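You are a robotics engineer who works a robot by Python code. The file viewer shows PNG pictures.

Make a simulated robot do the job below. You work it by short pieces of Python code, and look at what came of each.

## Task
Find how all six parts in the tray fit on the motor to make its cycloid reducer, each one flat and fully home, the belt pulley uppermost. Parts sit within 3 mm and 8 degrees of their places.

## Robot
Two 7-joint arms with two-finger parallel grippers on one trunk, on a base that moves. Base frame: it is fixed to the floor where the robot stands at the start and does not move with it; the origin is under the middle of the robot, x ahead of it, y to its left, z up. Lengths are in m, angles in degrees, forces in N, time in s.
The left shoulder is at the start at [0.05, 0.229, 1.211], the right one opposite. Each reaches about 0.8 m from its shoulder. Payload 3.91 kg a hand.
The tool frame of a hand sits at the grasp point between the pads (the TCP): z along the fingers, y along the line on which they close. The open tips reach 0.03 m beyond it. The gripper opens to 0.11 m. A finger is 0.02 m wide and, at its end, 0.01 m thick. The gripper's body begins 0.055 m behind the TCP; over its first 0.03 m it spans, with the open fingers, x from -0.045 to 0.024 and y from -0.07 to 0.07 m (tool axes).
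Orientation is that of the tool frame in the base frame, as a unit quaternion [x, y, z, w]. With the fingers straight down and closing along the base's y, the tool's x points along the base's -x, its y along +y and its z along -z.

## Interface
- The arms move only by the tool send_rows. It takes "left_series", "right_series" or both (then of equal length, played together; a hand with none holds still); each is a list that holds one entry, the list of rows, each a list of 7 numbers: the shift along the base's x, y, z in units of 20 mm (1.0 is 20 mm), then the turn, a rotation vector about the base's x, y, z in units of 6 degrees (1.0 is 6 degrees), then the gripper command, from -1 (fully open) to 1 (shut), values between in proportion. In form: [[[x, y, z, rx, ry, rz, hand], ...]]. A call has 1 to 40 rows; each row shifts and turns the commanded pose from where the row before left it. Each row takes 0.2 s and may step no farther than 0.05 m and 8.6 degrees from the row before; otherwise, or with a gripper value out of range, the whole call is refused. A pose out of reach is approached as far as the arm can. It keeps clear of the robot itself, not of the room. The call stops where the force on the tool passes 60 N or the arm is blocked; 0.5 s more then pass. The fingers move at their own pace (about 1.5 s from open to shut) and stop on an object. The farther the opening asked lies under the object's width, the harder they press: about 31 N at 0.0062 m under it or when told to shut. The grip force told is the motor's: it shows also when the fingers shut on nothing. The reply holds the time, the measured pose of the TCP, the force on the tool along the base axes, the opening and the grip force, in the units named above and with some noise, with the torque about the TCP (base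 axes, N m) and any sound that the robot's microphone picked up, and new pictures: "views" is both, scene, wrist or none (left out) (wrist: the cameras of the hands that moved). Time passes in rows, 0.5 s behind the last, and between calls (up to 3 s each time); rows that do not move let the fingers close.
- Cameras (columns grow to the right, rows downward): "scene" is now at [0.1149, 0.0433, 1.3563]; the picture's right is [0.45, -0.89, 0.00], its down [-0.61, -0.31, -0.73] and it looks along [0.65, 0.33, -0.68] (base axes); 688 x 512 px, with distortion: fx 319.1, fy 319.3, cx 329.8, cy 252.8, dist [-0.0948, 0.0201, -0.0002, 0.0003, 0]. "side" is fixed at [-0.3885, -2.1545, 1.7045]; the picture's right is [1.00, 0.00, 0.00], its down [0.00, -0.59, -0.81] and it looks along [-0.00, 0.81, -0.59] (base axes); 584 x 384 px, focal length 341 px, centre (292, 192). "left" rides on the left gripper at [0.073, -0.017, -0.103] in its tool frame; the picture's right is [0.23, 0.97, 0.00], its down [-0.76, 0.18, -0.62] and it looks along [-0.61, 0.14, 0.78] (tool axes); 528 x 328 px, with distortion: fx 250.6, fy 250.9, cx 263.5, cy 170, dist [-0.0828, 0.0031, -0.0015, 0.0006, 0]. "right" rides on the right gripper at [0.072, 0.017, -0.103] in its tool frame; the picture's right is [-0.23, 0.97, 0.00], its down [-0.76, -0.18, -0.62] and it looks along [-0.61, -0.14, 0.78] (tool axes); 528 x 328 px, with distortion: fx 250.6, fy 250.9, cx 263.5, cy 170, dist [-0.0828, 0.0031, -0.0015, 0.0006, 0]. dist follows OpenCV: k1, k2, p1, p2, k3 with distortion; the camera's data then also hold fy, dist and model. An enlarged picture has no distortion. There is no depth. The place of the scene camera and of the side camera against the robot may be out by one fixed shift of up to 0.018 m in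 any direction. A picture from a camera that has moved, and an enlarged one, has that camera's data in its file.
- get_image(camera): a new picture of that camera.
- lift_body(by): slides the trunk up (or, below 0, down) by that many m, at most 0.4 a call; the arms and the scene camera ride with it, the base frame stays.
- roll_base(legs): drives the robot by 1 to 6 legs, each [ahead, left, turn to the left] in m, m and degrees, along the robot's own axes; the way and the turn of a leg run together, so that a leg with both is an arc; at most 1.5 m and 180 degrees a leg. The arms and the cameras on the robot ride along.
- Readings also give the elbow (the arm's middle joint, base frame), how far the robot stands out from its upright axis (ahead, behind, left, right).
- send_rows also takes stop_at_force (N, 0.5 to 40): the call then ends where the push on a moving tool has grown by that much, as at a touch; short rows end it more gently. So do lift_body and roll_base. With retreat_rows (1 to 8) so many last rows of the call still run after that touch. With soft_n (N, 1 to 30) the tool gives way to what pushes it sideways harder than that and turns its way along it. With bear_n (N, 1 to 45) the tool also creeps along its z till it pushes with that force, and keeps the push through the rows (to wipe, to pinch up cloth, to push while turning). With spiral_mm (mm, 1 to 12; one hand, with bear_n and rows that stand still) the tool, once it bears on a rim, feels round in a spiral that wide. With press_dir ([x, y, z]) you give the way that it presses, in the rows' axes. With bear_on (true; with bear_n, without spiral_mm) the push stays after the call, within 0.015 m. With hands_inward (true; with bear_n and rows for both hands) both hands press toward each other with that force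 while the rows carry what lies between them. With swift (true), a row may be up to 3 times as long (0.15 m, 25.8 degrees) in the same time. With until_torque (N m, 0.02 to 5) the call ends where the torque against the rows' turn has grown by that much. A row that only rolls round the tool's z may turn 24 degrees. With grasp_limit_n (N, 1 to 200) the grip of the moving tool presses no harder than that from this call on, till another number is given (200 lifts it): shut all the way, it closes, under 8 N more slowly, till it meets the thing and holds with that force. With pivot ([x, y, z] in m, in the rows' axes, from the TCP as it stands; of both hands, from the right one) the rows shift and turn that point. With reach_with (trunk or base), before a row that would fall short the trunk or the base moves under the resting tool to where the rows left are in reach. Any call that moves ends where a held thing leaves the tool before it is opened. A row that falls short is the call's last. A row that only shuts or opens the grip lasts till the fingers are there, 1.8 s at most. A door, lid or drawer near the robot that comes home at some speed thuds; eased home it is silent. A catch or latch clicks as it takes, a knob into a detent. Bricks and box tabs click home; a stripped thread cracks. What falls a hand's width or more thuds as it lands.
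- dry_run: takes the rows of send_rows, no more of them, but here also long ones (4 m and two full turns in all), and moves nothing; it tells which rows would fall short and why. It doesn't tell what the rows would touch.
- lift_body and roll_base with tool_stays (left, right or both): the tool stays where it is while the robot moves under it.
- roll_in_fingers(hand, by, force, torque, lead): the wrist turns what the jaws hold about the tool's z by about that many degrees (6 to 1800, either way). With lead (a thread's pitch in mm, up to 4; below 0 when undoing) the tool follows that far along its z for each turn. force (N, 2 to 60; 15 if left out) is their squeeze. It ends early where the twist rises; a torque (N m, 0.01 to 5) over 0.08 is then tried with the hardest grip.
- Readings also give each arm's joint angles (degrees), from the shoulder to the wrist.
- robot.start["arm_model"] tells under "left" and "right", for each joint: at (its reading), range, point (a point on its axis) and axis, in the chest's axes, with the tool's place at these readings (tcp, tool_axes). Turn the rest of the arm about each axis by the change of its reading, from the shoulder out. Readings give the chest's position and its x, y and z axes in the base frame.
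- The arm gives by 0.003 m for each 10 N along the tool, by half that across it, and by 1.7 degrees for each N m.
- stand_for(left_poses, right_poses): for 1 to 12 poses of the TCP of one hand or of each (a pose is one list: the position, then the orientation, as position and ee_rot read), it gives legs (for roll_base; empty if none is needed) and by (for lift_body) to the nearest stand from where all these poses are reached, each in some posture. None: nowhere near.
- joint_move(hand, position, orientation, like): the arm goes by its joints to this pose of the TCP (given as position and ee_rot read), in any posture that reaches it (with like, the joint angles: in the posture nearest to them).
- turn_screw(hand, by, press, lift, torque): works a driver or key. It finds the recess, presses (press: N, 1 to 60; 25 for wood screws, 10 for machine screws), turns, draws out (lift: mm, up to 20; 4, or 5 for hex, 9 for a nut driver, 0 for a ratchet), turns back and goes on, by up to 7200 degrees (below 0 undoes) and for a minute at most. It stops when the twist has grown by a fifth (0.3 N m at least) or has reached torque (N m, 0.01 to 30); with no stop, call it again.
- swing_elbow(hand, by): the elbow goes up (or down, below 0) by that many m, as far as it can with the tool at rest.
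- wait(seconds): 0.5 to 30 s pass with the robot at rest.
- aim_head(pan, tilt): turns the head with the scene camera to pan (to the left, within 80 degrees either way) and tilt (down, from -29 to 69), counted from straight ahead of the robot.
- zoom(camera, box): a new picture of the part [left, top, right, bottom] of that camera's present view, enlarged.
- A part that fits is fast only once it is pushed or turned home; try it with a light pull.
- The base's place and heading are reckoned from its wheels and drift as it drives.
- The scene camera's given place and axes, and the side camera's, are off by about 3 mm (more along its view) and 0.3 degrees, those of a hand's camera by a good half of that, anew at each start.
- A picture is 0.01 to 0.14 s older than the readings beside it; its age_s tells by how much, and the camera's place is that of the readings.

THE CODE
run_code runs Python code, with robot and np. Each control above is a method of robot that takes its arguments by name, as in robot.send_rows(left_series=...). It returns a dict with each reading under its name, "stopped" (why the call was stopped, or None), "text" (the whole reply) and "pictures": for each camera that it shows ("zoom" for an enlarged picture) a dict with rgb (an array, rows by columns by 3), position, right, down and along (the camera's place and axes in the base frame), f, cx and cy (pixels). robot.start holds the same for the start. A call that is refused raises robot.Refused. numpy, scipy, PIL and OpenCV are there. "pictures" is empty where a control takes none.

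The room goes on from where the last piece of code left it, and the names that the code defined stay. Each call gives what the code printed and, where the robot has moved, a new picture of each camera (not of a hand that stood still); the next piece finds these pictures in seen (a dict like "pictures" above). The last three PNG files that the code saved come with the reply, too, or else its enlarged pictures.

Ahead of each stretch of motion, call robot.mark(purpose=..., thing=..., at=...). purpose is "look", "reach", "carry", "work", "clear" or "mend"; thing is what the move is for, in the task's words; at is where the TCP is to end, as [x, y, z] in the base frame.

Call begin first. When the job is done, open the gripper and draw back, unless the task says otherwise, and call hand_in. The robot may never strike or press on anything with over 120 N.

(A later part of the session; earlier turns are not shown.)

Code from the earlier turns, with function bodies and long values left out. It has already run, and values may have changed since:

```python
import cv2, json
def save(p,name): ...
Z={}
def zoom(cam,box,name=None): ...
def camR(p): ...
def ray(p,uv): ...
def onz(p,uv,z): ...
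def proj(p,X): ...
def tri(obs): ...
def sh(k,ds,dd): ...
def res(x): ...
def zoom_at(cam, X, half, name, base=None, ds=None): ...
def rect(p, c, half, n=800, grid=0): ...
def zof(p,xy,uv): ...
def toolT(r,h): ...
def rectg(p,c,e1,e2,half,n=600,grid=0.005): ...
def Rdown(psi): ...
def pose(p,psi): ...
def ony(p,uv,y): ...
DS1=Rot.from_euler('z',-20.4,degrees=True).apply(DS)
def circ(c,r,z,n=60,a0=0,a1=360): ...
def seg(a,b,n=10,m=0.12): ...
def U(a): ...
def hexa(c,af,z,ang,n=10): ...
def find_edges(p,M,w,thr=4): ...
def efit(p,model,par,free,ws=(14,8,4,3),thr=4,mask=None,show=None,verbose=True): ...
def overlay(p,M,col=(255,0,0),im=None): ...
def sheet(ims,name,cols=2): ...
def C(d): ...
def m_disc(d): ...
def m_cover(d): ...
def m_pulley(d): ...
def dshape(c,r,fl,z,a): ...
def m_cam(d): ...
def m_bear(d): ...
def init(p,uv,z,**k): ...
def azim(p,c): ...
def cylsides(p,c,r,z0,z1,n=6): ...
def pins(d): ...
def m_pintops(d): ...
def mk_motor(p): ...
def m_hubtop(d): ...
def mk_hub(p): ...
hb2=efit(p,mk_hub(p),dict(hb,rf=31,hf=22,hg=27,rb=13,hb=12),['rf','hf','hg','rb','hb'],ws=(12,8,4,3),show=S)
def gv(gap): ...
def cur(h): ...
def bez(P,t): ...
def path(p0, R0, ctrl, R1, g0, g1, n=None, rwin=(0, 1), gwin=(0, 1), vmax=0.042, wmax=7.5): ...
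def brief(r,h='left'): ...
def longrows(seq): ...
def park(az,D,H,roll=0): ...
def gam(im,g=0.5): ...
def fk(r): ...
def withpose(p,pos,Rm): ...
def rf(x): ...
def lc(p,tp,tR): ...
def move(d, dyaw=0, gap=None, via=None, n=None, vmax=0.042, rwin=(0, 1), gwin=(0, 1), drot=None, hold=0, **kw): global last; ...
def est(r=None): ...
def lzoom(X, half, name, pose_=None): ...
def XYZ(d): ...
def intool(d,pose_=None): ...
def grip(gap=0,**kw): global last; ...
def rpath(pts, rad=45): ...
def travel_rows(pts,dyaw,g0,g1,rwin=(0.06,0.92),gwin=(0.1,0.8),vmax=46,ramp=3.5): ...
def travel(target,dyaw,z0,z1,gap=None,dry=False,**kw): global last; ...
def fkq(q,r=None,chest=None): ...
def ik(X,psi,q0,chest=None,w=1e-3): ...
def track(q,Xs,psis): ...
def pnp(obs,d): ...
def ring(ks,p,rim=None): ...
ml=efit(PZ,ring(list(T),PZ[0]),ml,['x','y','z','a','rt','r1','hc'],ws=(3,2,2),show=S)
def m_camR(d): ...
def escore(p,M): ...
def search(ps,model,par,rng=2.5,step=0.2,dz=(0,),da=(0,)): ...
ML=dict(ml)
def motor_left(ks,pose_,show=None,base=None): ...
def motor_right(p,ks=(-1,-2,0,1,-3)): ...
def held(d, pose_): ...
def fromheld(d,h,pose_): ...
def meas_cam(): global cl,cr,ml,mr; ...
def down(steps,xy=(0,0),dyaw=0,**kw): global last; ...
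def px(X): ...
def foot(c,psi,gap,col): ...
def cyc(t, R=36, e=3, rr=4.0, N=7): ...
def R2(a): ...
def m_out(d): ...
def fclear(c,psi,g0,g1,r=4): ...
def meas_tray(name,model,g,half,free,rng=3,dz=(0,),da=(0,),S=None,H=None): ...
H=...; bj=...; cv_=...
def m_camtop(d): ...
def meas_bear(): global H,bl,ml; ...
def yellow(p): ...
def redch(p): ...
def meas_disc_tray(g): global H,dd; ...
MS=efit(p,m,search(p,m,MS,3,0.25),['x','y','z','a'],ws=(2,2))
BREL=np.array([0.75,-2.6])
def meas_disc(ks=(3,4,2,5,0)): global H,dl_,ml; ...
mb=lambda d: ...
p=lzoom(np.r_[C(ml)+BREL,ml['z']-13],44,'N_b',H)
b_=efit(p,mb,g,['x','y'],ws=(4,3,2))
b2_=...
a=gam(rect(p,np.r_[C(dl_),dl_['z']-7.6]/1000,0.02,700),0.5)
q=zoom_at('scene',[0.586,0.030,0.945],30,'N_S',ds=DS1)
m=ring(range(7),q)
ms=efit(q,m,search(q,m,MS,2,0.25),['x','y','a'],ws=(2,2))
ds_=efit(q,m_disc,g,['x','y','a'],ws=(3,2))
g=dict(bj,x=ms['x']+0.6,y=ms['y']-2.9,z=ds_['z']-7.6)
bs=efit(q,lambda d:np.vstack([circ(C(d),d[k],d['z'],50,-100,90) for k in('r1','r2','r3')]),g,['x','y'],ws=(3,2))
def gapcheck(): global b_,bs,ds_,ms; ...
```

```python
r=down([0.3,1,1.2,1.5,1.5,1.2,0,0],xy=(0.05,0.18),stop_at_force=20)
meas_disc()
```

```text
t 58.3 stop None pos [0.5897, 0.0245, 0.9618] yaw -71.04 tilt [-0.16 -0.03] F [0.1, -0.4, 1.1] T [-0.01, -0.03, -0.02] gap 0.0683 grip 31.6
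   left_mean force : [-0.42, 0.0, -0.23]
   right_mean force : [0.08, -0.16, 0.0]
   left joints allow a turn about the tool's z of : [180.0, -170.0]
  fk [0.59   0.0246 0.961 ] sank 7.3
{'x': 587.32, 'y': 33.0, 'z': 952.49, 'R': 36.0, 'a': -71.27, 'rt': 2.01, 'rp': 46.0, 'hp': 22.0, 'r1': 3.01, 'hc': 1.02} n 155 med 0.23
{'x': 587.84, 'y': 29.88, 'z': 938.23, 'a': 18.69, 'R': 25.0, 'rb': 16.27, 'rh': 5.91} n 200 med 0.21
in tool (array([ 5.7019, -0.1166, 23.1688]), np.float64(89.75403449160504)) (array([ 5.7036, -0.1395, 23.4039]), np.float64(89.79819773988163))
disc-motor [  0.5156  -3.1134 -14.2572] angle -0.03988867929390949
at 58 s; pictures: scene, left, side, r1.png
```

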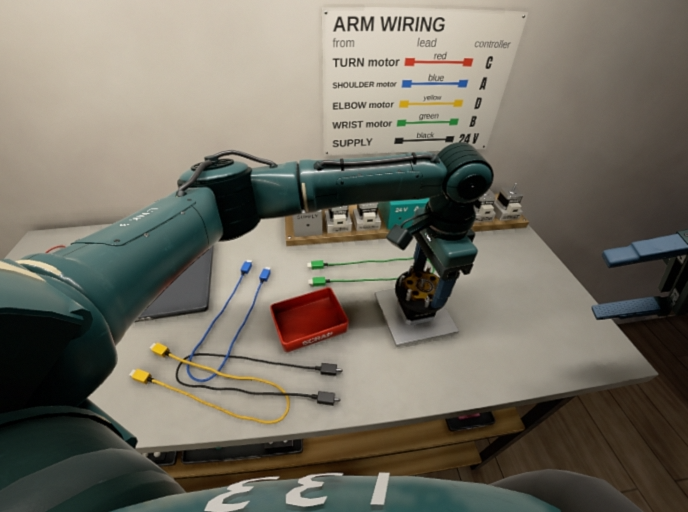

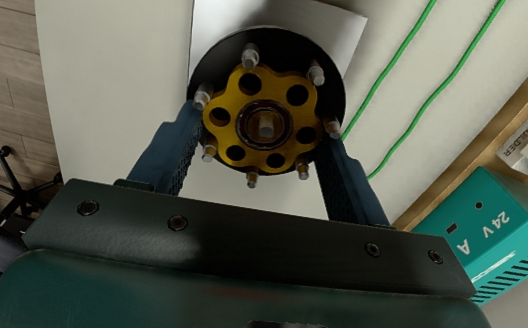

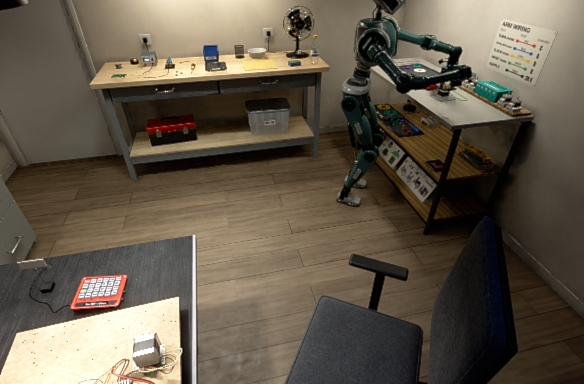

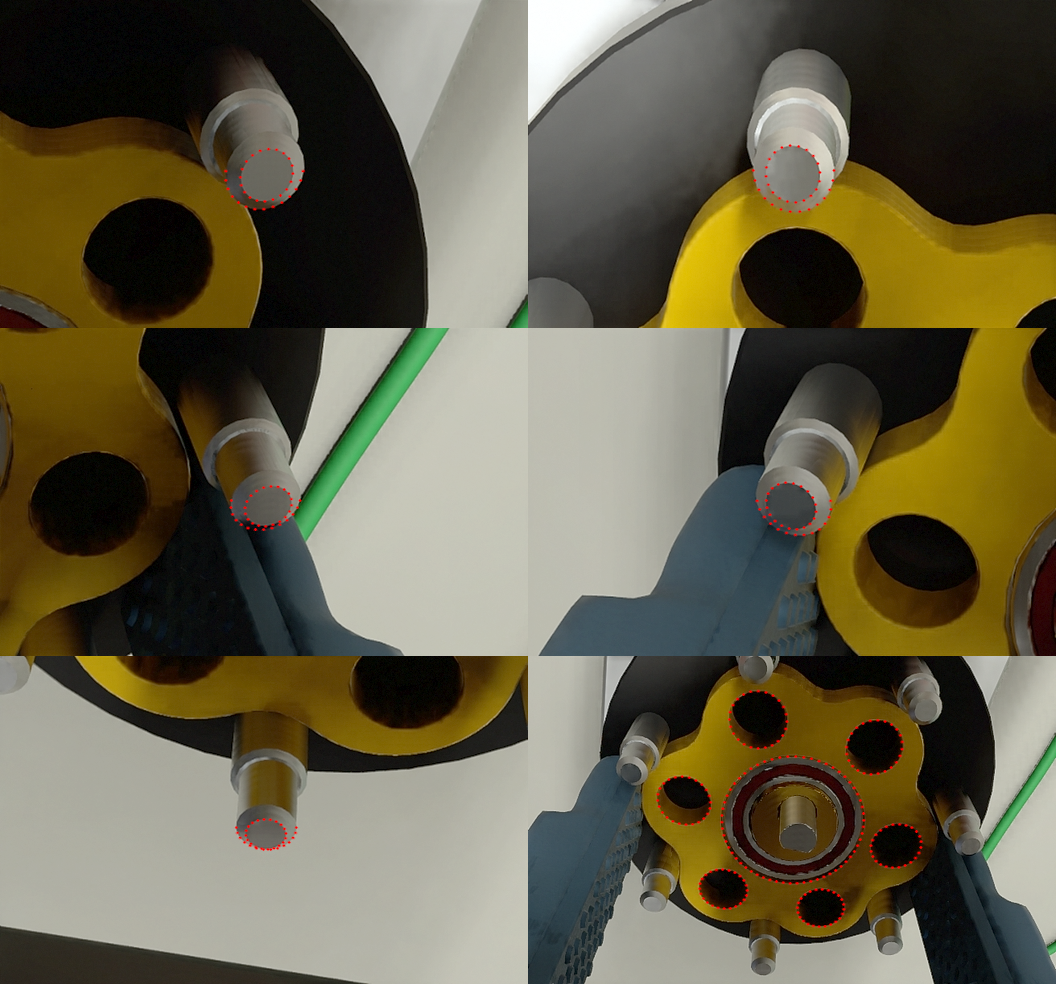

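```python
r=down([1.2,1.2],stop_at_force=10)
meas_disc()
robot.mark(purpose='clear',thing='cycloid disc',at=[0.5895,0.0245,1.0])
grip(75)
def tour(seq):
    tp=est()[0]*1000; out=[]
    for tg,dy,z0,z1 in seq:
        rows=np.array(travel_rows([tp,[tp[0],tp[1],z0],[tg[0],tg[1],z1],tg],dy,0,0)); out+=rows.tolist(); tp=np.array(tg,float)
    return robot.dry_run(left_series=[out[:40]])['text'],len(out)
HUB=dict(hb2,x=612.4,y=697.8,z=897.5)
t=tour([([612.4,697.8,938],32,1060,1030),([587,33,1010],-32,1040,1070)]); print(t)
if 'every row is' in t[0]:
    robot.mark(purpose='reach',thing='output hub in the tray',at=[0.6124,0.6978,0.917])
    r=travel([612.4,697.8,938],31.8,1060,1030,gap=30,gwin=(0.15,0.8))
    S=[]; H=est()
    hu=meas_tray('O_hub',m_hubtop,HUB,80,['x','y','a'],S=S,H=H)
    cv_=meas_tray('O_cover',m_cover,cv_,130,['x','y','z','a'],S=S,H=H)
    zoom_at('scene',[0.586,0.031,0.942],36,'O_motorS',ds=DS1); zoom_at('right',[0.584,0.031,0.942],52,'O_motorR')
    sheet(S+[Z['O_motorS']['rgb'],Z['O_motorR']['rgb']],'r1.png')
```

```text
t 58.9 stop None pos [0.5897, 0.0245, 0.9618] yaw -71.04 tilt [-0.13 -0.19] F [-0.7, 0.5, 3.0] T [-0.06, -0.03, -0.05] gap 0.0683 grip 31.0
   left joints allow a turn about the tool's z of : [180.0, -170.0]
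  fk [0.5903 0.0245 0.9611] sank -0.1
{'x': 587.44, 'y': 32.96, 'z': 952.6, 'R': 36.0, 'a': -71.26, 'rt': 2.01, 'rp': 46.0, 'hp': 22.0, 'r1': 3.01, 'hc': 1.02} n 153 med 0.18
{'x': 587.98, 'y': 29.84, 'z': 938.34, 'a': 18.7, 'R': 25.0, 'rb': 16.27, 'rh': 5.91} n 200 med 0.18
in tool (array([ 5.7348, -0.1122, 23.1073]), np.float64(89.75773041855744)) (array([ 5.7036, -0.1395, 23.4039]), np.float64(89.79819773988163))
disc-motor [  0.5434  -3.1257 -14.2606] angle -0.04236553692251732
t 59.5 stop None pos [0.5902, 0.0239, 0.9619] yaw -71.04 tilt [-0.16 -0.03] F [-2.2, -1.2, 3.3] T [0.07, -0.03, 0.03] gap 0.0747 grip 0.1
   left_mean force : [-0.92, 0.29, 3.25]
   right_mean force : [-0.39, 0.11, 0.16]
   left joints allow a turn about the tool's z of : [180.0, -170.0]
('every row is in reach', 42)
every row is in reach 21
t 64.1 stop None pos [0.6119, 0.6985, 0.938] yaw -39.52 tilt [0.04 0.11] F [0.0, 0.3, -0.2] T [-0.02, 0.0, -0.03] gap 0.0302 grip 0.0
   left joints allow a turn about the tool's z of : [120.0, -220.0]
  fk [0.6124 0.6991 0.9357] cmd [0.6117 0.6998 1.0249] [65.6, 92.9, -85.3, 63.8, 99.9, -73.0, -49.6] [0.0925, 0.1424, 1.2104]
{'x': 612.49, 'y': 699.66, 'z': 897.5, 'rh': 4.43, 'af': 16.81, 'a': -40.76, 'rf': 30.36, 'hf': 21.1, 'hg': 25.62, 'rb': 12.92, 'hb': 11.67} n 89 med 0.55
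   in tool (array([ 0.213 ,  0.7856, 39.3566]), np.float64(-1.2053329156662755))
{'x': 607.62, 'y': 596.18, 'z': 870.44, 'a': 13.31, 'R': 36.0, 'rb': 13.51, 'rh': 3.33, 'ro': 43.88} n 274 med 0.07
   in tool (array([-61.9714, -82.1562,  66.1668]), np.float64(52.86588870099607))
at 64 s; pictures: scene, left, side, r1.png
```

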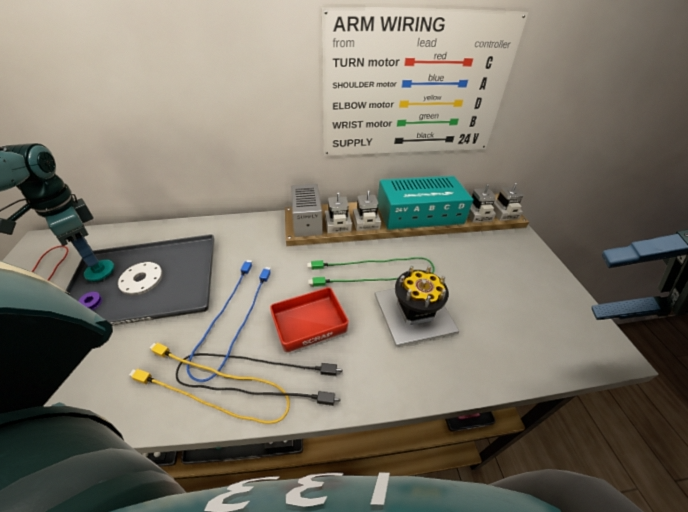

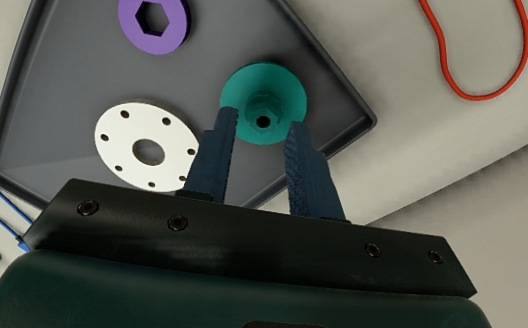

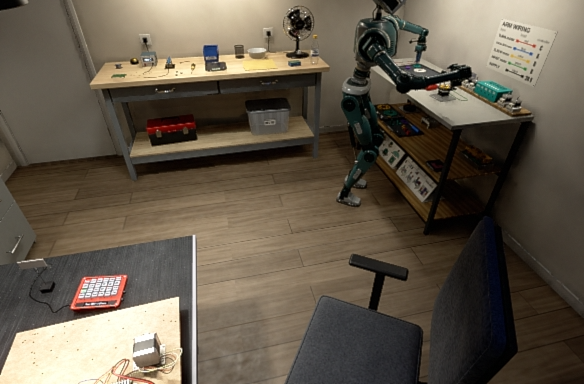

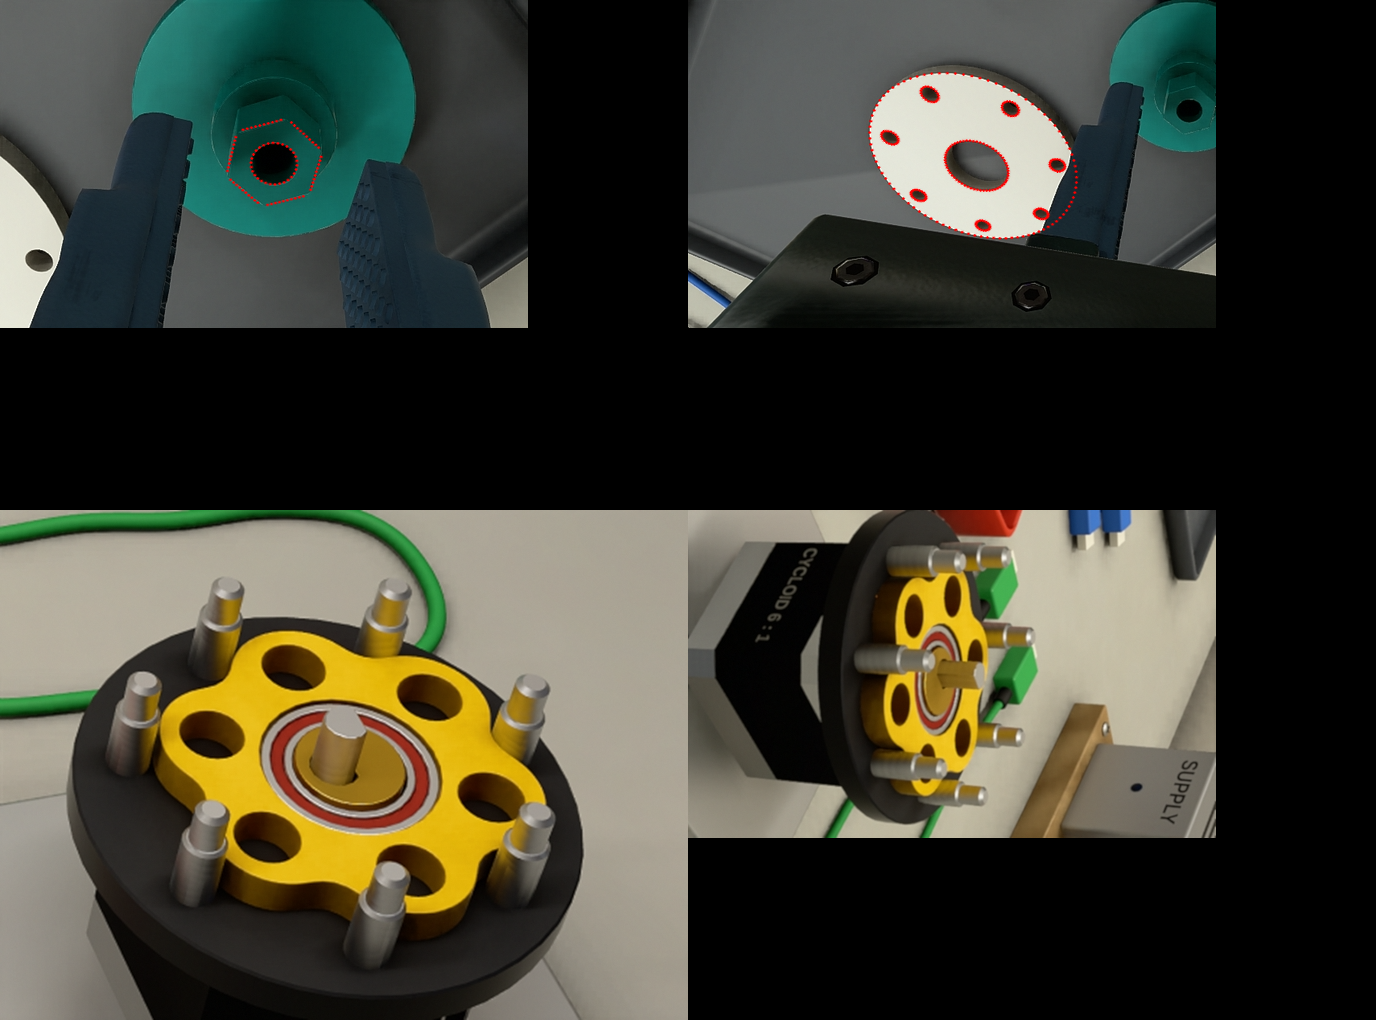

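```python
def m_hubL(d): return np.vstack([m_hubtop(d),circ(C(d),d['rf'],d['z']-d['hf'],120)])
S=[]
p=lzoom([612.5,699.6,885],85,'O_hub2',H)
q={k:v for k,v in p.items() if not k.startswith('_')}
hu=efit(p,m_hubL,search(p,m_hubL,dict(hu,z=895.8),2,0.2),['x','y','a','rf','hf','rh','af'],ws=(4,3,2),thr=2,show=S)
hu2=efit(p,m_hubL,dict(hu,rf=30.36,rh=4.43,af=16.81),['x','y','z','a','hf'],ws=(4,3,2),thr=2)
# hub pins in earlier views
def m_hubpins(p,d): return np.vstack([np.vstack([cylsides(p,C(d)+25*U(d['a']+30+60*k),2.5,d['z']-33,d['z']-28),circ(C(d)+25*U(d['a']+30+60*k),2.5,d['z']-32.8,12)]) for k in range(6)])
for k,g in [('B_hub',hb2),('A_hub',dict(hb2,x=608.3,y=701.3)),('G_hub',dict(hb2,x=611.5,y=698))]:
    p=Z[k]; m=mk_hub(p); e=efit(p,m,search(p,m,g,3,0.25),['x','y','a'],ws=(4,3,2)); S.append(overlay(p,m_hubpins(p,e),im=gam(p['rgb'],0.5)))
p=Z['O_motorS']; m=ring(range(7),p); ms=efit(p,m,search(p,m,MS,2,0.25),['x','y','a'],ws=(2,2))
g=dict(dl_); g.update(zip('xyz',XYZ(dl_)-XYZ(ml)+XYZ(ms))); ds_=efit(p,m_disc,g,['x','y','a'],ws=(4,3,2)); print('scene disc rel',XYZ(ds_)-XYZ(ms),ds_['a']-ms['a'])
sheet(S,'r1.png')
```

```text
{'x': 613.18, 'y': 699.36, 'z': 895.8, 'rh': 4.48, 'af': 16.66, 'a': -38.71, 'rf': 30.25, 'hf': 20.74, 'hg': 25.62, 'rb': 12.92, 'hb': 11.67} n 191 med 0.25
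{'x': 613.42, 'y': 699.25, 'z': 895.36, 'rh': 4.43, 'af': 16.81, 'a': -38.64, 'rf': 30.36, 'hf': 20.88, 'hg': 25.62, 'rb': 12.92, 'hb': 11.67} n 191 med 0.26
{'x': 613.02, 'y': 698.83, 'z': 897.0, 'rh': 4.43, 'af': 16.81, 'a': -39.31, 'rf': 30.36, 'hf': 21.1, 'hg': 25.62, 'rb': 12.92, 'hb': 11.67} n 240 med 0.17
{'x': 607.35, 'y': 700.5, 'z': 897.0, 'rh': 4.43, 'af': 16.81, 'a': -38.98, 'rf': 30.36, 'hf': 21.1, 'hg': 25.62, 'rb': 12.92, 'hb': 11.67} n 240 med 0.2
{'x': 612.79, 'y': 697.41, 'z': 897.0, 'rh': 4.43, 'af': 16.81, 'a': -39.13, 'rf': 30.36, 'hf': 21.1, 'hg': 25.62, 'rb': 12.92, 'hb': 11.67} n 238 med 0.22
{'x': 584.75, 'y': 32.37, 'z': 956.48, 'R': 36.0, 'a': -71.26, 'rt': 2.01, 'rp': 46.0, 'hp': 22.0, 'r1': 3.01, 'hc': 1.02} n 225 med 0.3
{'x': 585.28, 'y': 29.24, 'z': 942.22, 'a': 18.76, 'R': 25.0, 'rb': 16.27, 'rh': 5.91} n 199 med 0.18
scene disc rel [  0.5233  -3.129  -14.2606] 90.01618229143767
at 64 s; pictures: r1.png
```

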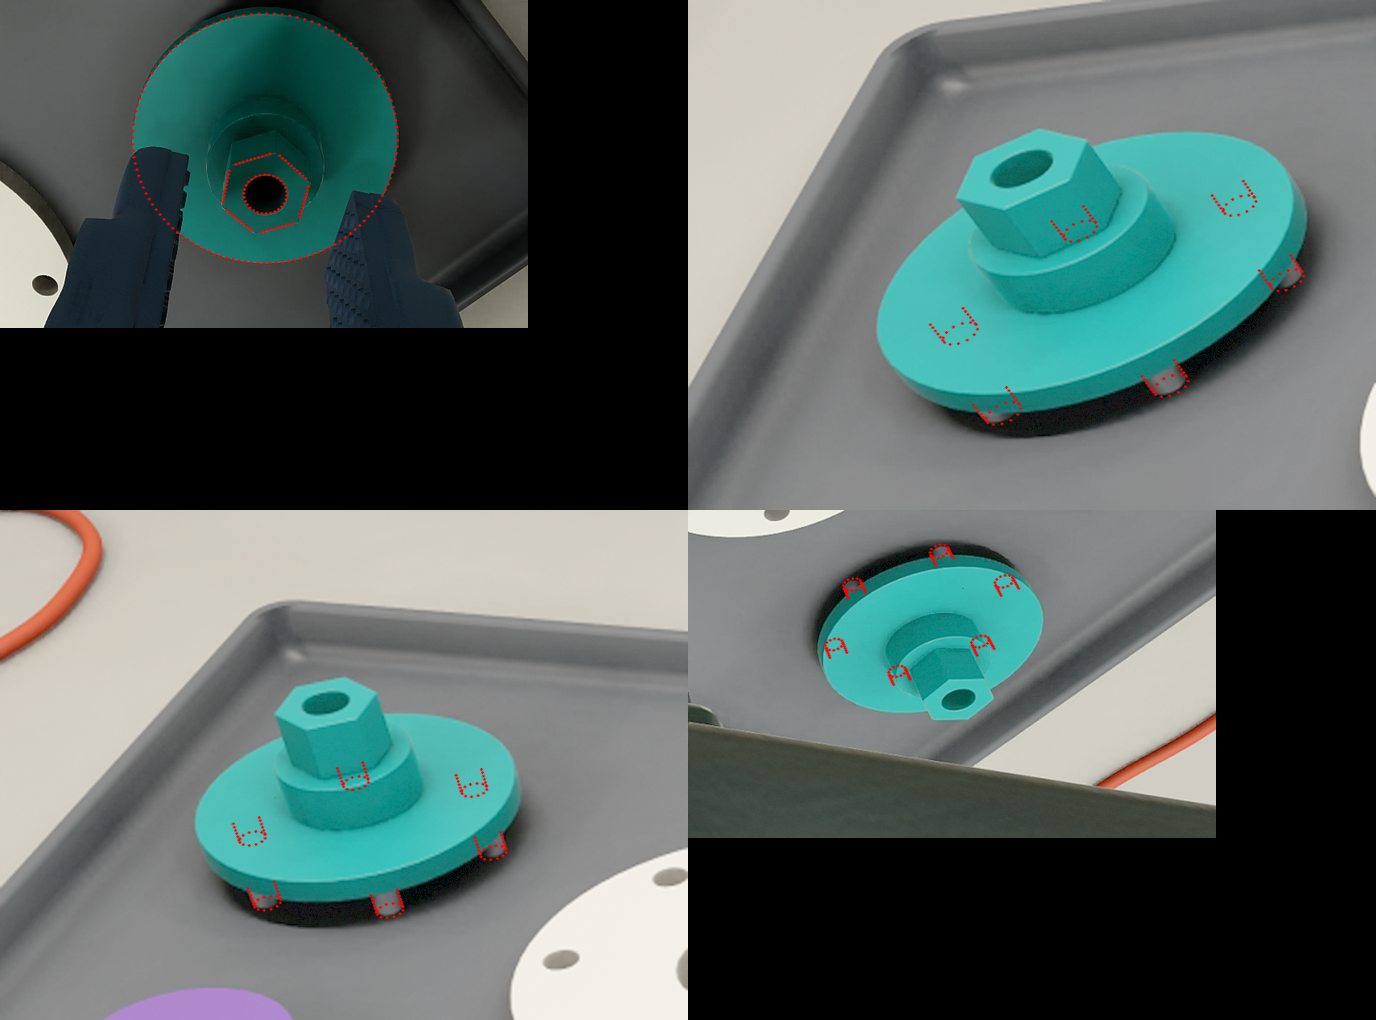

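```python
d=np.r_[C(hu2),hu2['z']+20.3]-H[0]*1000; print(d)
r=move(d,0.6,gap=25,via=[np.r_[d[:2],-5]],vmax=0.008,stop_at_force=5)
if r['stopped'] is None: grip(0)
S=[]; H=est()
p=lzoom(XYZ(hu2)-[0,0,12],95,'P_hub',H)
hj=efit(p,m_hubL,search(p,m_hubL,hu2,2,0.25,dz=(-1,0,1)),['x','y','z','a'],ws=(4,3,2),thr=2,show=S); hhub=held(hj,H); print(hhub)
cv2_=meas_tray('P_cover',m_cover,cv_,130,['x','y','z','a'],S=S,H=H); print(hj['z']-cv2_['z'])
S.append(gam(lzoom(XYZ(hj),44,'P_hex',H)['rgb'],0.6))
sheet(S,'r1.png')
```

```text
[  1.2624   0.4231 -21.1969]
t 65.7 stop None pos [0.6128, 0.6984, 0.916] yaw -39.15 tilt [0.04 0.11] F [-0.4, -0.4, 0.3] T [0.01, -0.03, 0.02] gap 0.0239 grip 0.1
   left joints allow a turn about the tool's z of : [120.0, -220.0]
  fk [0.6139 0.6976 0.9143] cmd [0.613  0.7003 1.0037] rows 4
t 66.2 stop None pos [0.613, 0.6978, 0.917] yaw -39.15 tilt [0.04 0.11] F [-0.5, 0.1, 0.0] T [-0.02, 0.02, 0.0] gap 0.0162 grip 31.1
   left_mean force : [0.18, 0.08, 0.49]
   right_mean force : [0.17, 0.11, -0.13]
   left joints allow a turn about the tool's z of : [120.0, -220.0]
{'x': 612.99, 'y': 698.32, 'z': 895.96, 'rh': 4.43, 'af': 16.81, 'a': -39.22, 'rf': 30.36, 'hf': 20.88, 'hg': 25.62, 'rb': 12.92, 'hb': 11.67} n 177 med 0.33
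(array([ 0.3039, -0.1319, 20.1414]), np.float64(-0.13382011330361365))
{'x': 607.78, 'y': 596.13, 'z': 871.01, 'a': 13.31, 'R': 36.0, 'rb': 13.51, 'rh': 3.33, 'ro': 43.88} n 241 med 0.08
   in tool (array([-60.1228, -82.7911,  44.8209]), np.float64(52.400871124366496))
24.953995332265208
at 66 s; pictures: scene, left, side, r1.png
```

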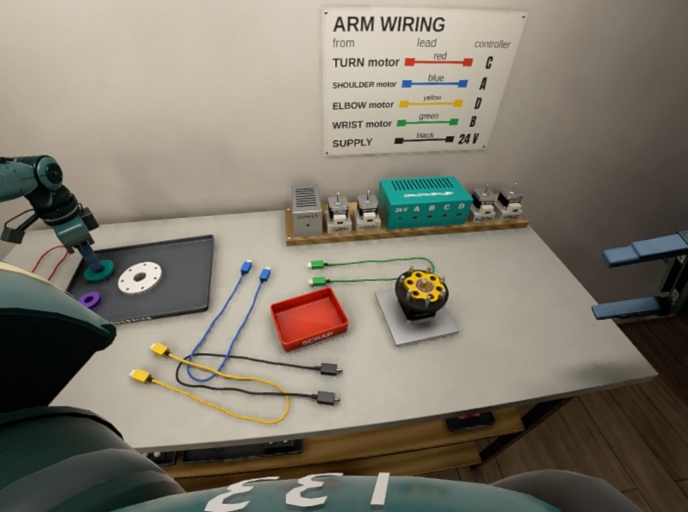

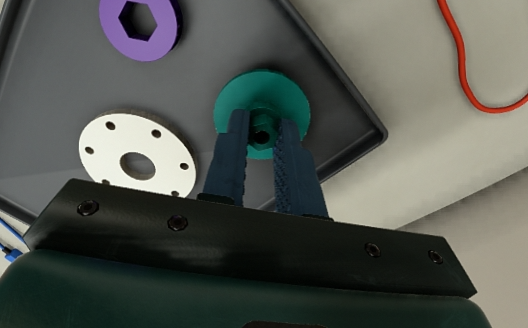

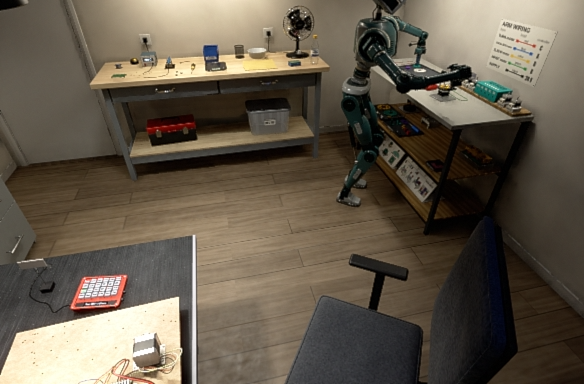

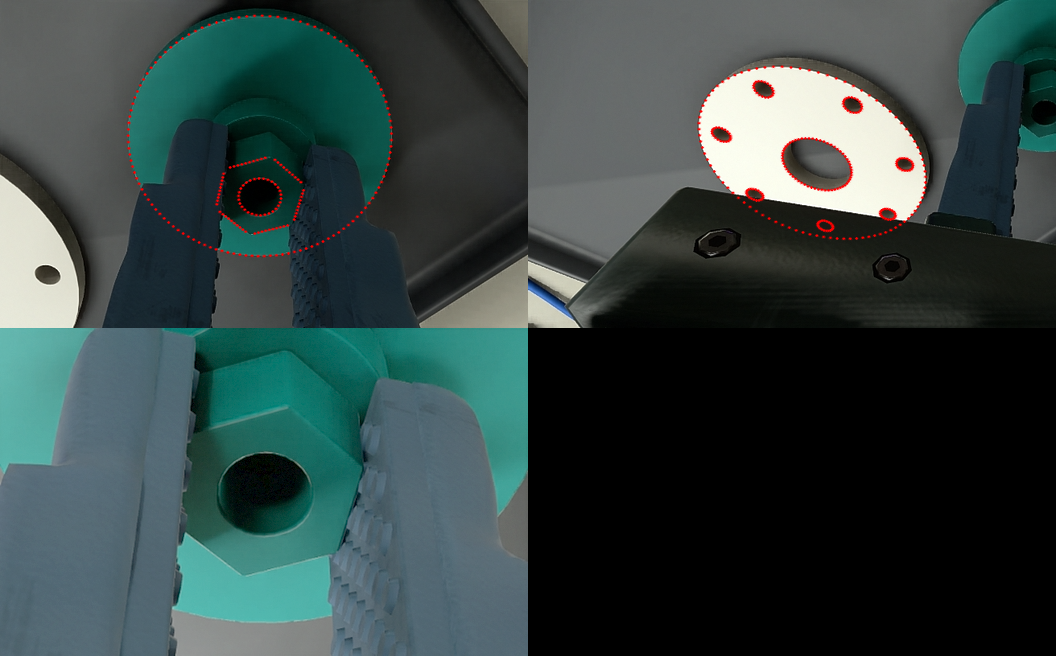

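```python
robot.mark(purpose='carry',thing='output hub onto the shaft and into the disc',at=[0.5872,0.0328,0.9855])
ML.update(x=587.1,y=32.9,z=952.9,a=-71.28)
r=travel([587.3,32.7,1009.5],-32.1,1040,1075)
def meas_hub(ks=(3,4,2,5)):
    global ml,hl,H,hs,ms
    H=est(); S=[]
    ml=motor_left(list(ks),H,S); g=fromheld(hj,hhub,H); p=lzoom(XYZ(g)-[0,0,12],95,'Q_hub',H)
    hl=efit(p,m_hubL,g,['x','y','z','a'],ws=(4,3,2),thr=2,show=S); print('in tool',held(hl,H),hhub)
    print('hub-motor',XYZ(hl)-XYZ(ml),'angle',hl['a']-ml['a'],' (held:',XYZ(g)-XYZ(ml),g['a']-ml['a'],')')
    q=zoom_at('scene',[0.586,0.030,0.958],36,'Q_S',ds=DS1)
    m=ring(range(7),q); ms=efit(q,m,search(q,m,MS,1.5,0.25),['x','y','a'],ws=(2,2))
    g=dict(hl); g.update(zip('xyz',XYZ(hl)-XYZ(ml)+XYZ(ms))); g['hf']=21.0; az=azim(q,C(ms))
    mm=lambda d:np.vstack([circ(C(d),d['rf'],d['z']-d['hf'],90),circ(C(d),d['rf'],d['z']-d['hg'],30,az-70,az+70)])
    S2=[]; hs=efit(q,mm,g,['x','y'],ws=(4,3,2),show=S2); print('scene hub rel',C(hs)-C(ms))
    S2.append(zoom_at('right',[0.584,0.031,0.952],50,'Q_R')['rgb'])
    sheet([gam(i,0.7) for i in S],'r1.png'); sheet([gam(i,0.7) for i in S2],'r2.png')
if r: meas_hub()
```

```text
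every row is in reach 21
t 70.9 stop None pos [0.5871, 0.0329, 1.0094] yaw -70.88 tilt [ 0.09 -0.07] F [-0.3, 0.4, -0.7] T [0.01, 0.0, 0.03] gap 0.0164 grip 30.3
   left joints allow a turn about the tool's z of : [180.0, -160.0]
  fk [0.588  0.0329 1.01  ] cmd [0.587  0.0348 1.0971] [81.3, 21.4, -79.1, 84.3, 81.1, -96.7, 11.2] [0.0926, 0.1426, 1.2086]
{'x': 587.41, 'y': 33.43, 'z': 953.24, 'R': 36.0, 'a': -71.23, 'rt': 2.01, 'rp': 46.0, 'hp': 22.0, 'r1': 3.01, 'hc': 1.02} n 142 med 0.13
{'x': 587.21, 'y': 33.04, 'z': 989.51, 'rh': 4.43, 'af': 16.81, 'a': -70.43, 'rf': 30.36, 'hf': 20.88, 'hg': 25.62, 'rb': 12.92, 'hb': 11.67} n 139 med 0.25
in tool (array([ 0.2727, -0.2672, 20.1664]), np.float64(0.45460667889523165)) (array([ 0.3039, -0.1319, 20.1414]), np.float64(-0.13382011330361365))
hub-motor [-0.1953 -0.3914 36.2722] angle 0.796467676432286  (held: [-0.0777 -0.3175 36.2972] 0.2080408842334407 )
{'x': 584.77, 'y': 32.59, 'z': 956.48, 'R': 36.0, 'a': -71.21, 'rt': 2.01, 'rp': 46.0, 'hp': 22.0, 'r1': 3.01, 'hc': 1.02} n 139 med 0.25
{'x': 585.04, 'y': 32.01, 'z': 992.75, 'rh': 4.43, 'af': 16.81, 'a': -70.43, 'rf': 30.36, 'hf': 21.0, 'hg': 25.62, 'rb': 12.92, 'hb': 11.67} n 97 med 0.64
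scene hub rel [ 0.2757 -0.58  ]
at 71 s; pictures: scene, left, side, r1.png, r2.png
```

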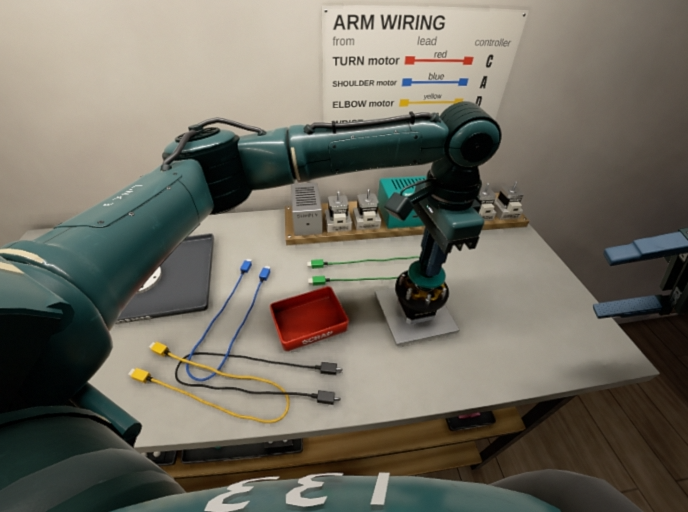

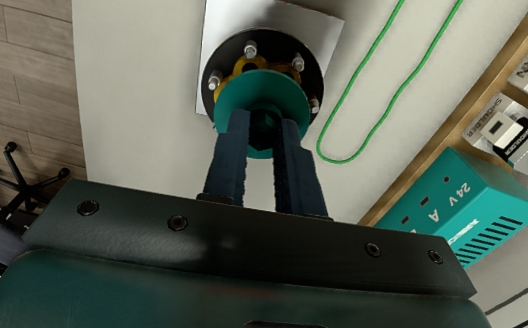

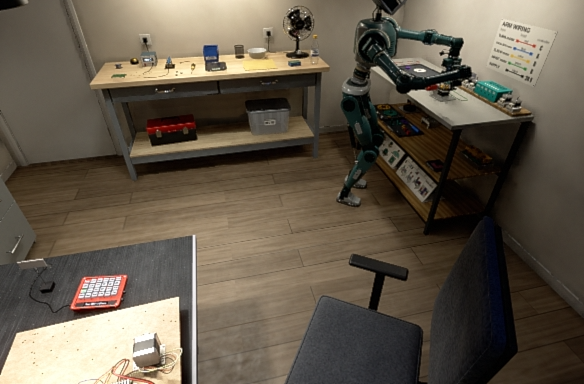

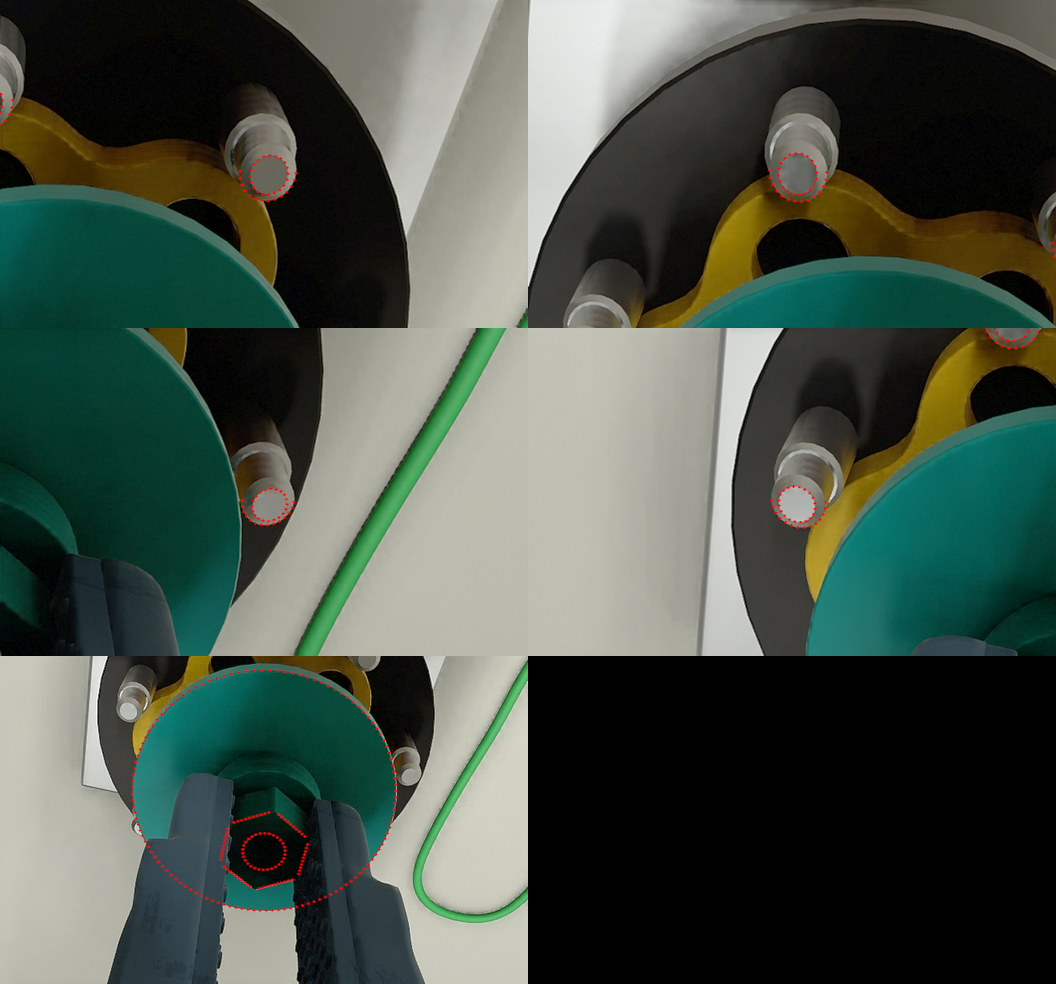

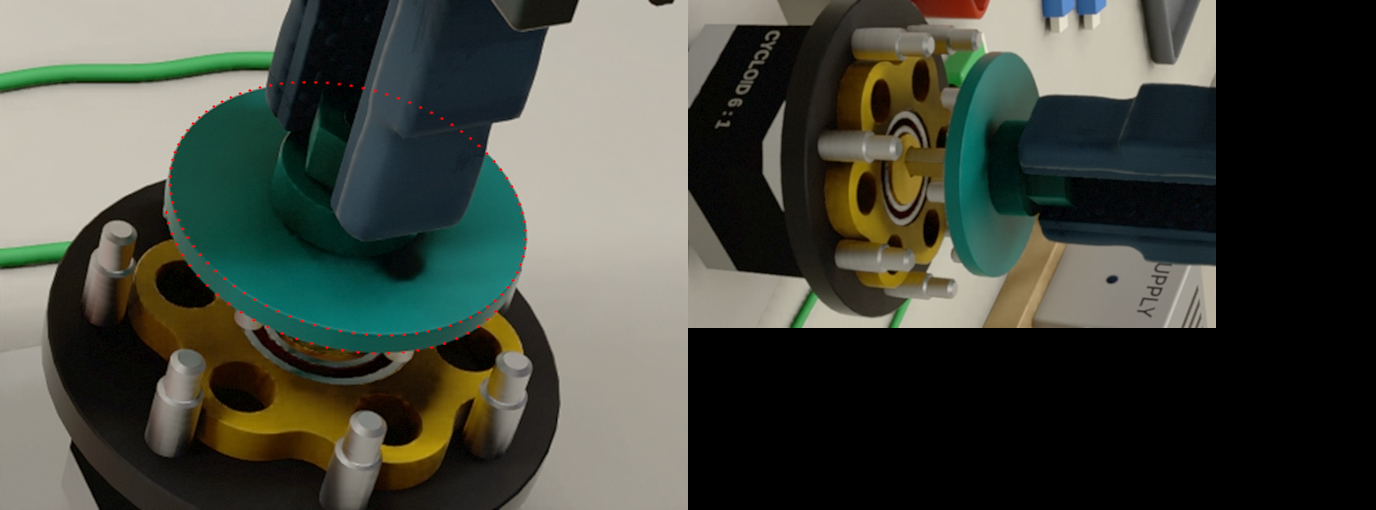

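```python
r=down([2,4,3.5,2.2],xy=(-0.05,0.25),dyaw=-0.3,stop_at_force=5)
meas_hub((3,4,2,5,0))
```

```text
t 72.0 stop None pos [0.5863, 0.0321, 0.9978] yaw -71.04 tilt [ 0.09 -0.07] F [0.1, -0.1, -0.4] T [0.01, 0.0, 0.0] gap 0.0164 grip 31.1
   left joints allow a turn about the tool's z of : [180.0, -170.0]
  fk [0.5877 0.0327 0.9983] sank 11.6
{'x': 587.22, 'y': 32.51, 'z': 952.61, 'R': 36.0, 'a': -71.36, 'rt': 2.01, 'rp': 46.0, 'hp': 22.0, 'r1': 3.01, 'hc': 1.02} n 174 med 0.12
{'x': 586.75, 'y': 32.68, 'z': 978.2, 'rh': 4.43, 'af': 16.81, 'a': -68.03, 'rf': 30.36, 'hf': 20.88, 'hg': 25.62, 'rb': 12.92, 'hb': 11.67} n 140 med 0.44
in tool (array([ 0.3609, -0.1679, 19.8659]), np.float64(2.9709362655349025)) (array([ 0.3039, -0.1319, 20.1414]), np.float64(-0.13382011330361365))
hub-motor [-0.4747  0.1686 25.5923] angle 3.322401140837357  (held: [-0.4219  0.1261 25.3168] 0.21764476199884086 )
{'x': 584.63, 'y': 32.42, 'z': 956.48, 'R': 36.0, 'a': -71.24, 'rt': 2.01, 'rp': 46.0, 'hp': 22.0, 'r1': 3.01, 'hc': 1.02} n 197 med 0.28
{'x': 584.03, 'y': 32.62, 'z': 982.07, 'rh': 4.43, 'af': 16.81, 'a': -68.03, 'rf': 30.36, 'hf': 21.0, 'hg': 25.62, 'rb': 12.92, 'hb': 11.67} n 96 med 0.33
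scene hub rel [-0.5916  0.1976]
at 72 s; pictures: scene, left, side, r1.png, r2.png
```

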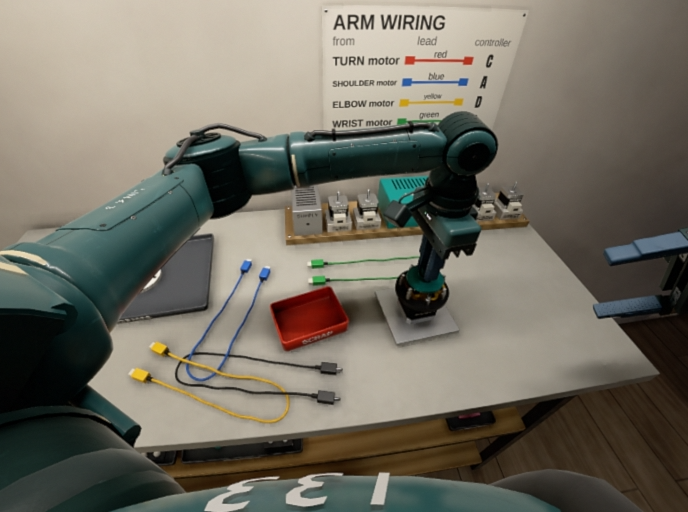

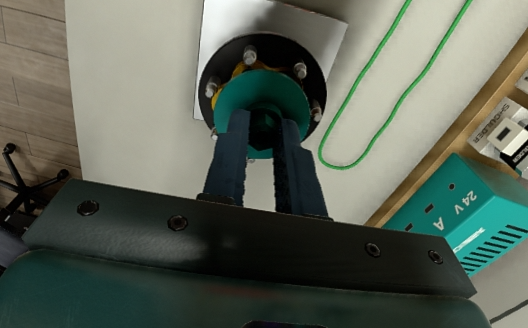

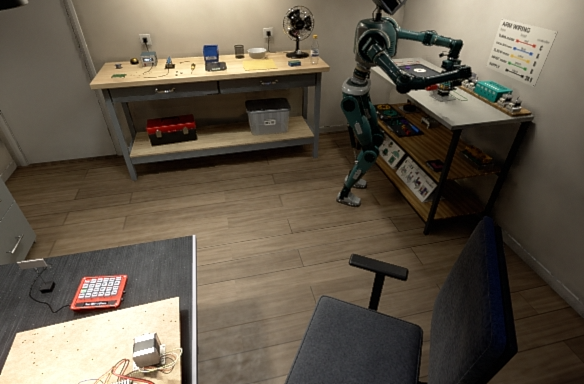

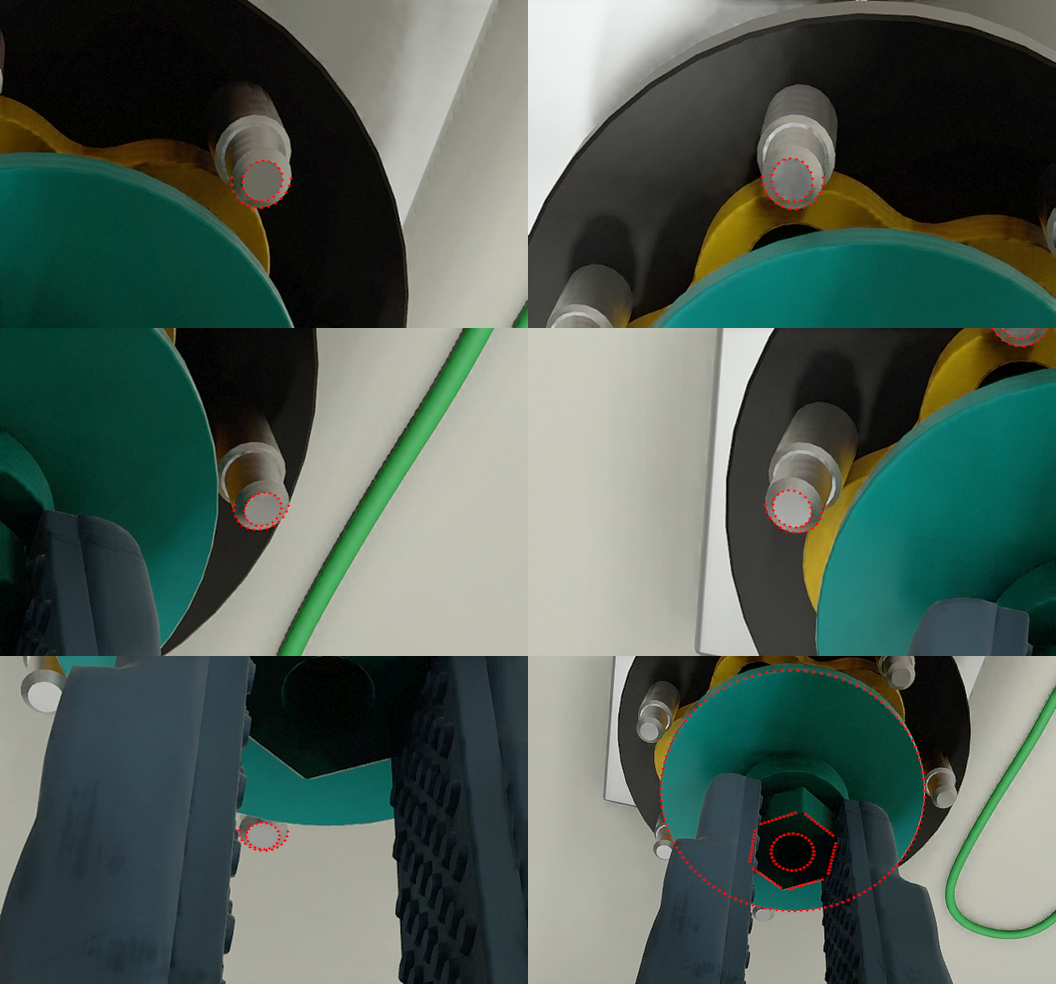

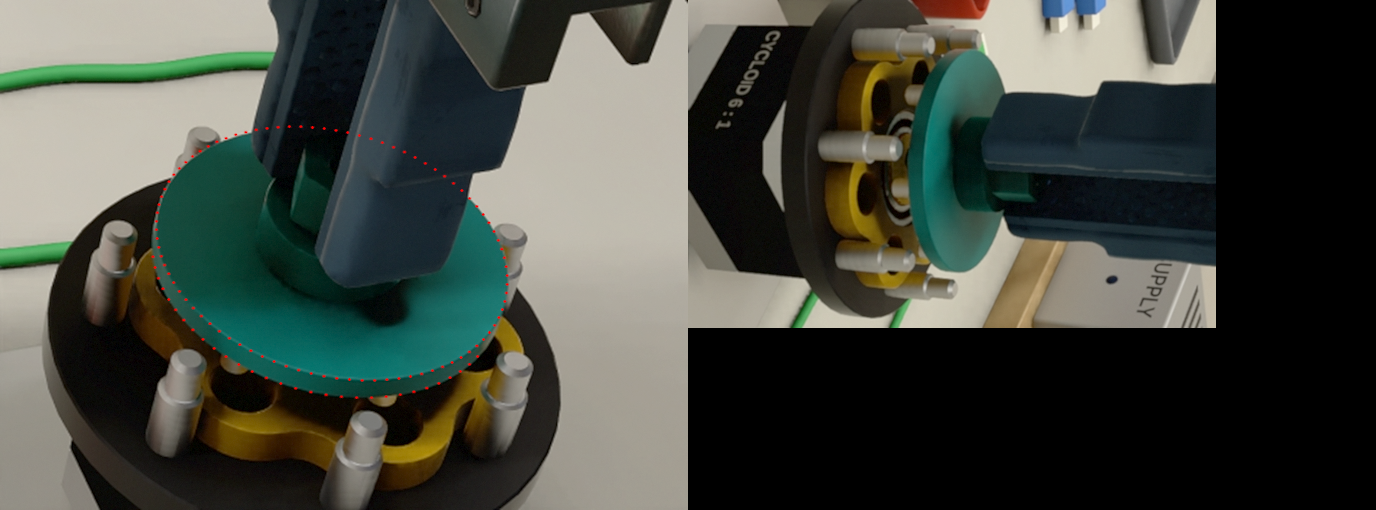

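```python
robot.mark(purpose='work',thing='press the output hub home',at=[0.5872,0.0323,0.9845])
r=down([0.6,1,1.3,1.6,1.6,1.3,1.3,1.8,2,1.5,1.2,1],xy=(0.33,-0.38),dyaw=-0.1,stop_at_force=8)
meas_hub((3,4,2,5,0))
```

```text
t 74.7 stop None pos [0.5877, 0.0337, 0.9855] yaw -71.45 tilt [0.07 0.09] F [-1.1, -0.2, 6.7] T [0.19, 0.0, -0.01] gap 0.0164 grip 31.1
   left joints allow a turn about the tool's z of : [180.0, -170.0]
  fk [0.5879 0.0324 0.9856] sank 12.5
{'x': 587.7, 'y': 33.64, 'z': 953.82, 'R': 36.0, 'a': -71.3, 'rt': 2.01, 'rp': 46.0, 'hp': 22.0, 'r1': 3.01, 'hc': 1.02} n 153 med 0.14
{'x': 587.58, 'y': 33.13, 'z': 965.16, 'rh': 4.43, 'af': 16.81, 'a': -71.5, 'rf': 30.36, 'hf': 20.88, 'hg': 25.62, 'rb': 12.92, 'hb': 11.67} n 140 med 0.43
in tool (array([ 0.1396, -0.1957, 20.4064]), np.float64(-0.0314112973849916)) (array([ 0.3039, -0.1319, 20.1414]), np.float64(-0.13382011330361365))
hub-motor [-0.1178 -0.5082 11.3388] angle -0.19529725546578902  (held: [-0.1097 -0.3325 11.6041] -0.2977060713844111 )
{'x': 584.57, 'y': 32.5, 'z': 956.48, 'R': 36.0, 'a': -71.26, 'rt': 2.01, 'rp': 46.0, 'hp': 22.0, 'r1': 3.01, 'hc': 1.02} n 198 med 0.28
{'x': 584.9, 'y': 31.97, 'z': 967.82, 'rh': 4.43, 'af': 16.81, 'a': -71.5, 'rf': 30.36, 'hf': 21.0, 'hg': 25.62, 'rb': 12.92, 'hb': 11.67} n 82 med 0.36
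scene hub rel [ 0.328  -0.5285]
at 75 s; pictures: scene, left, side, r1.png, r2.png
```

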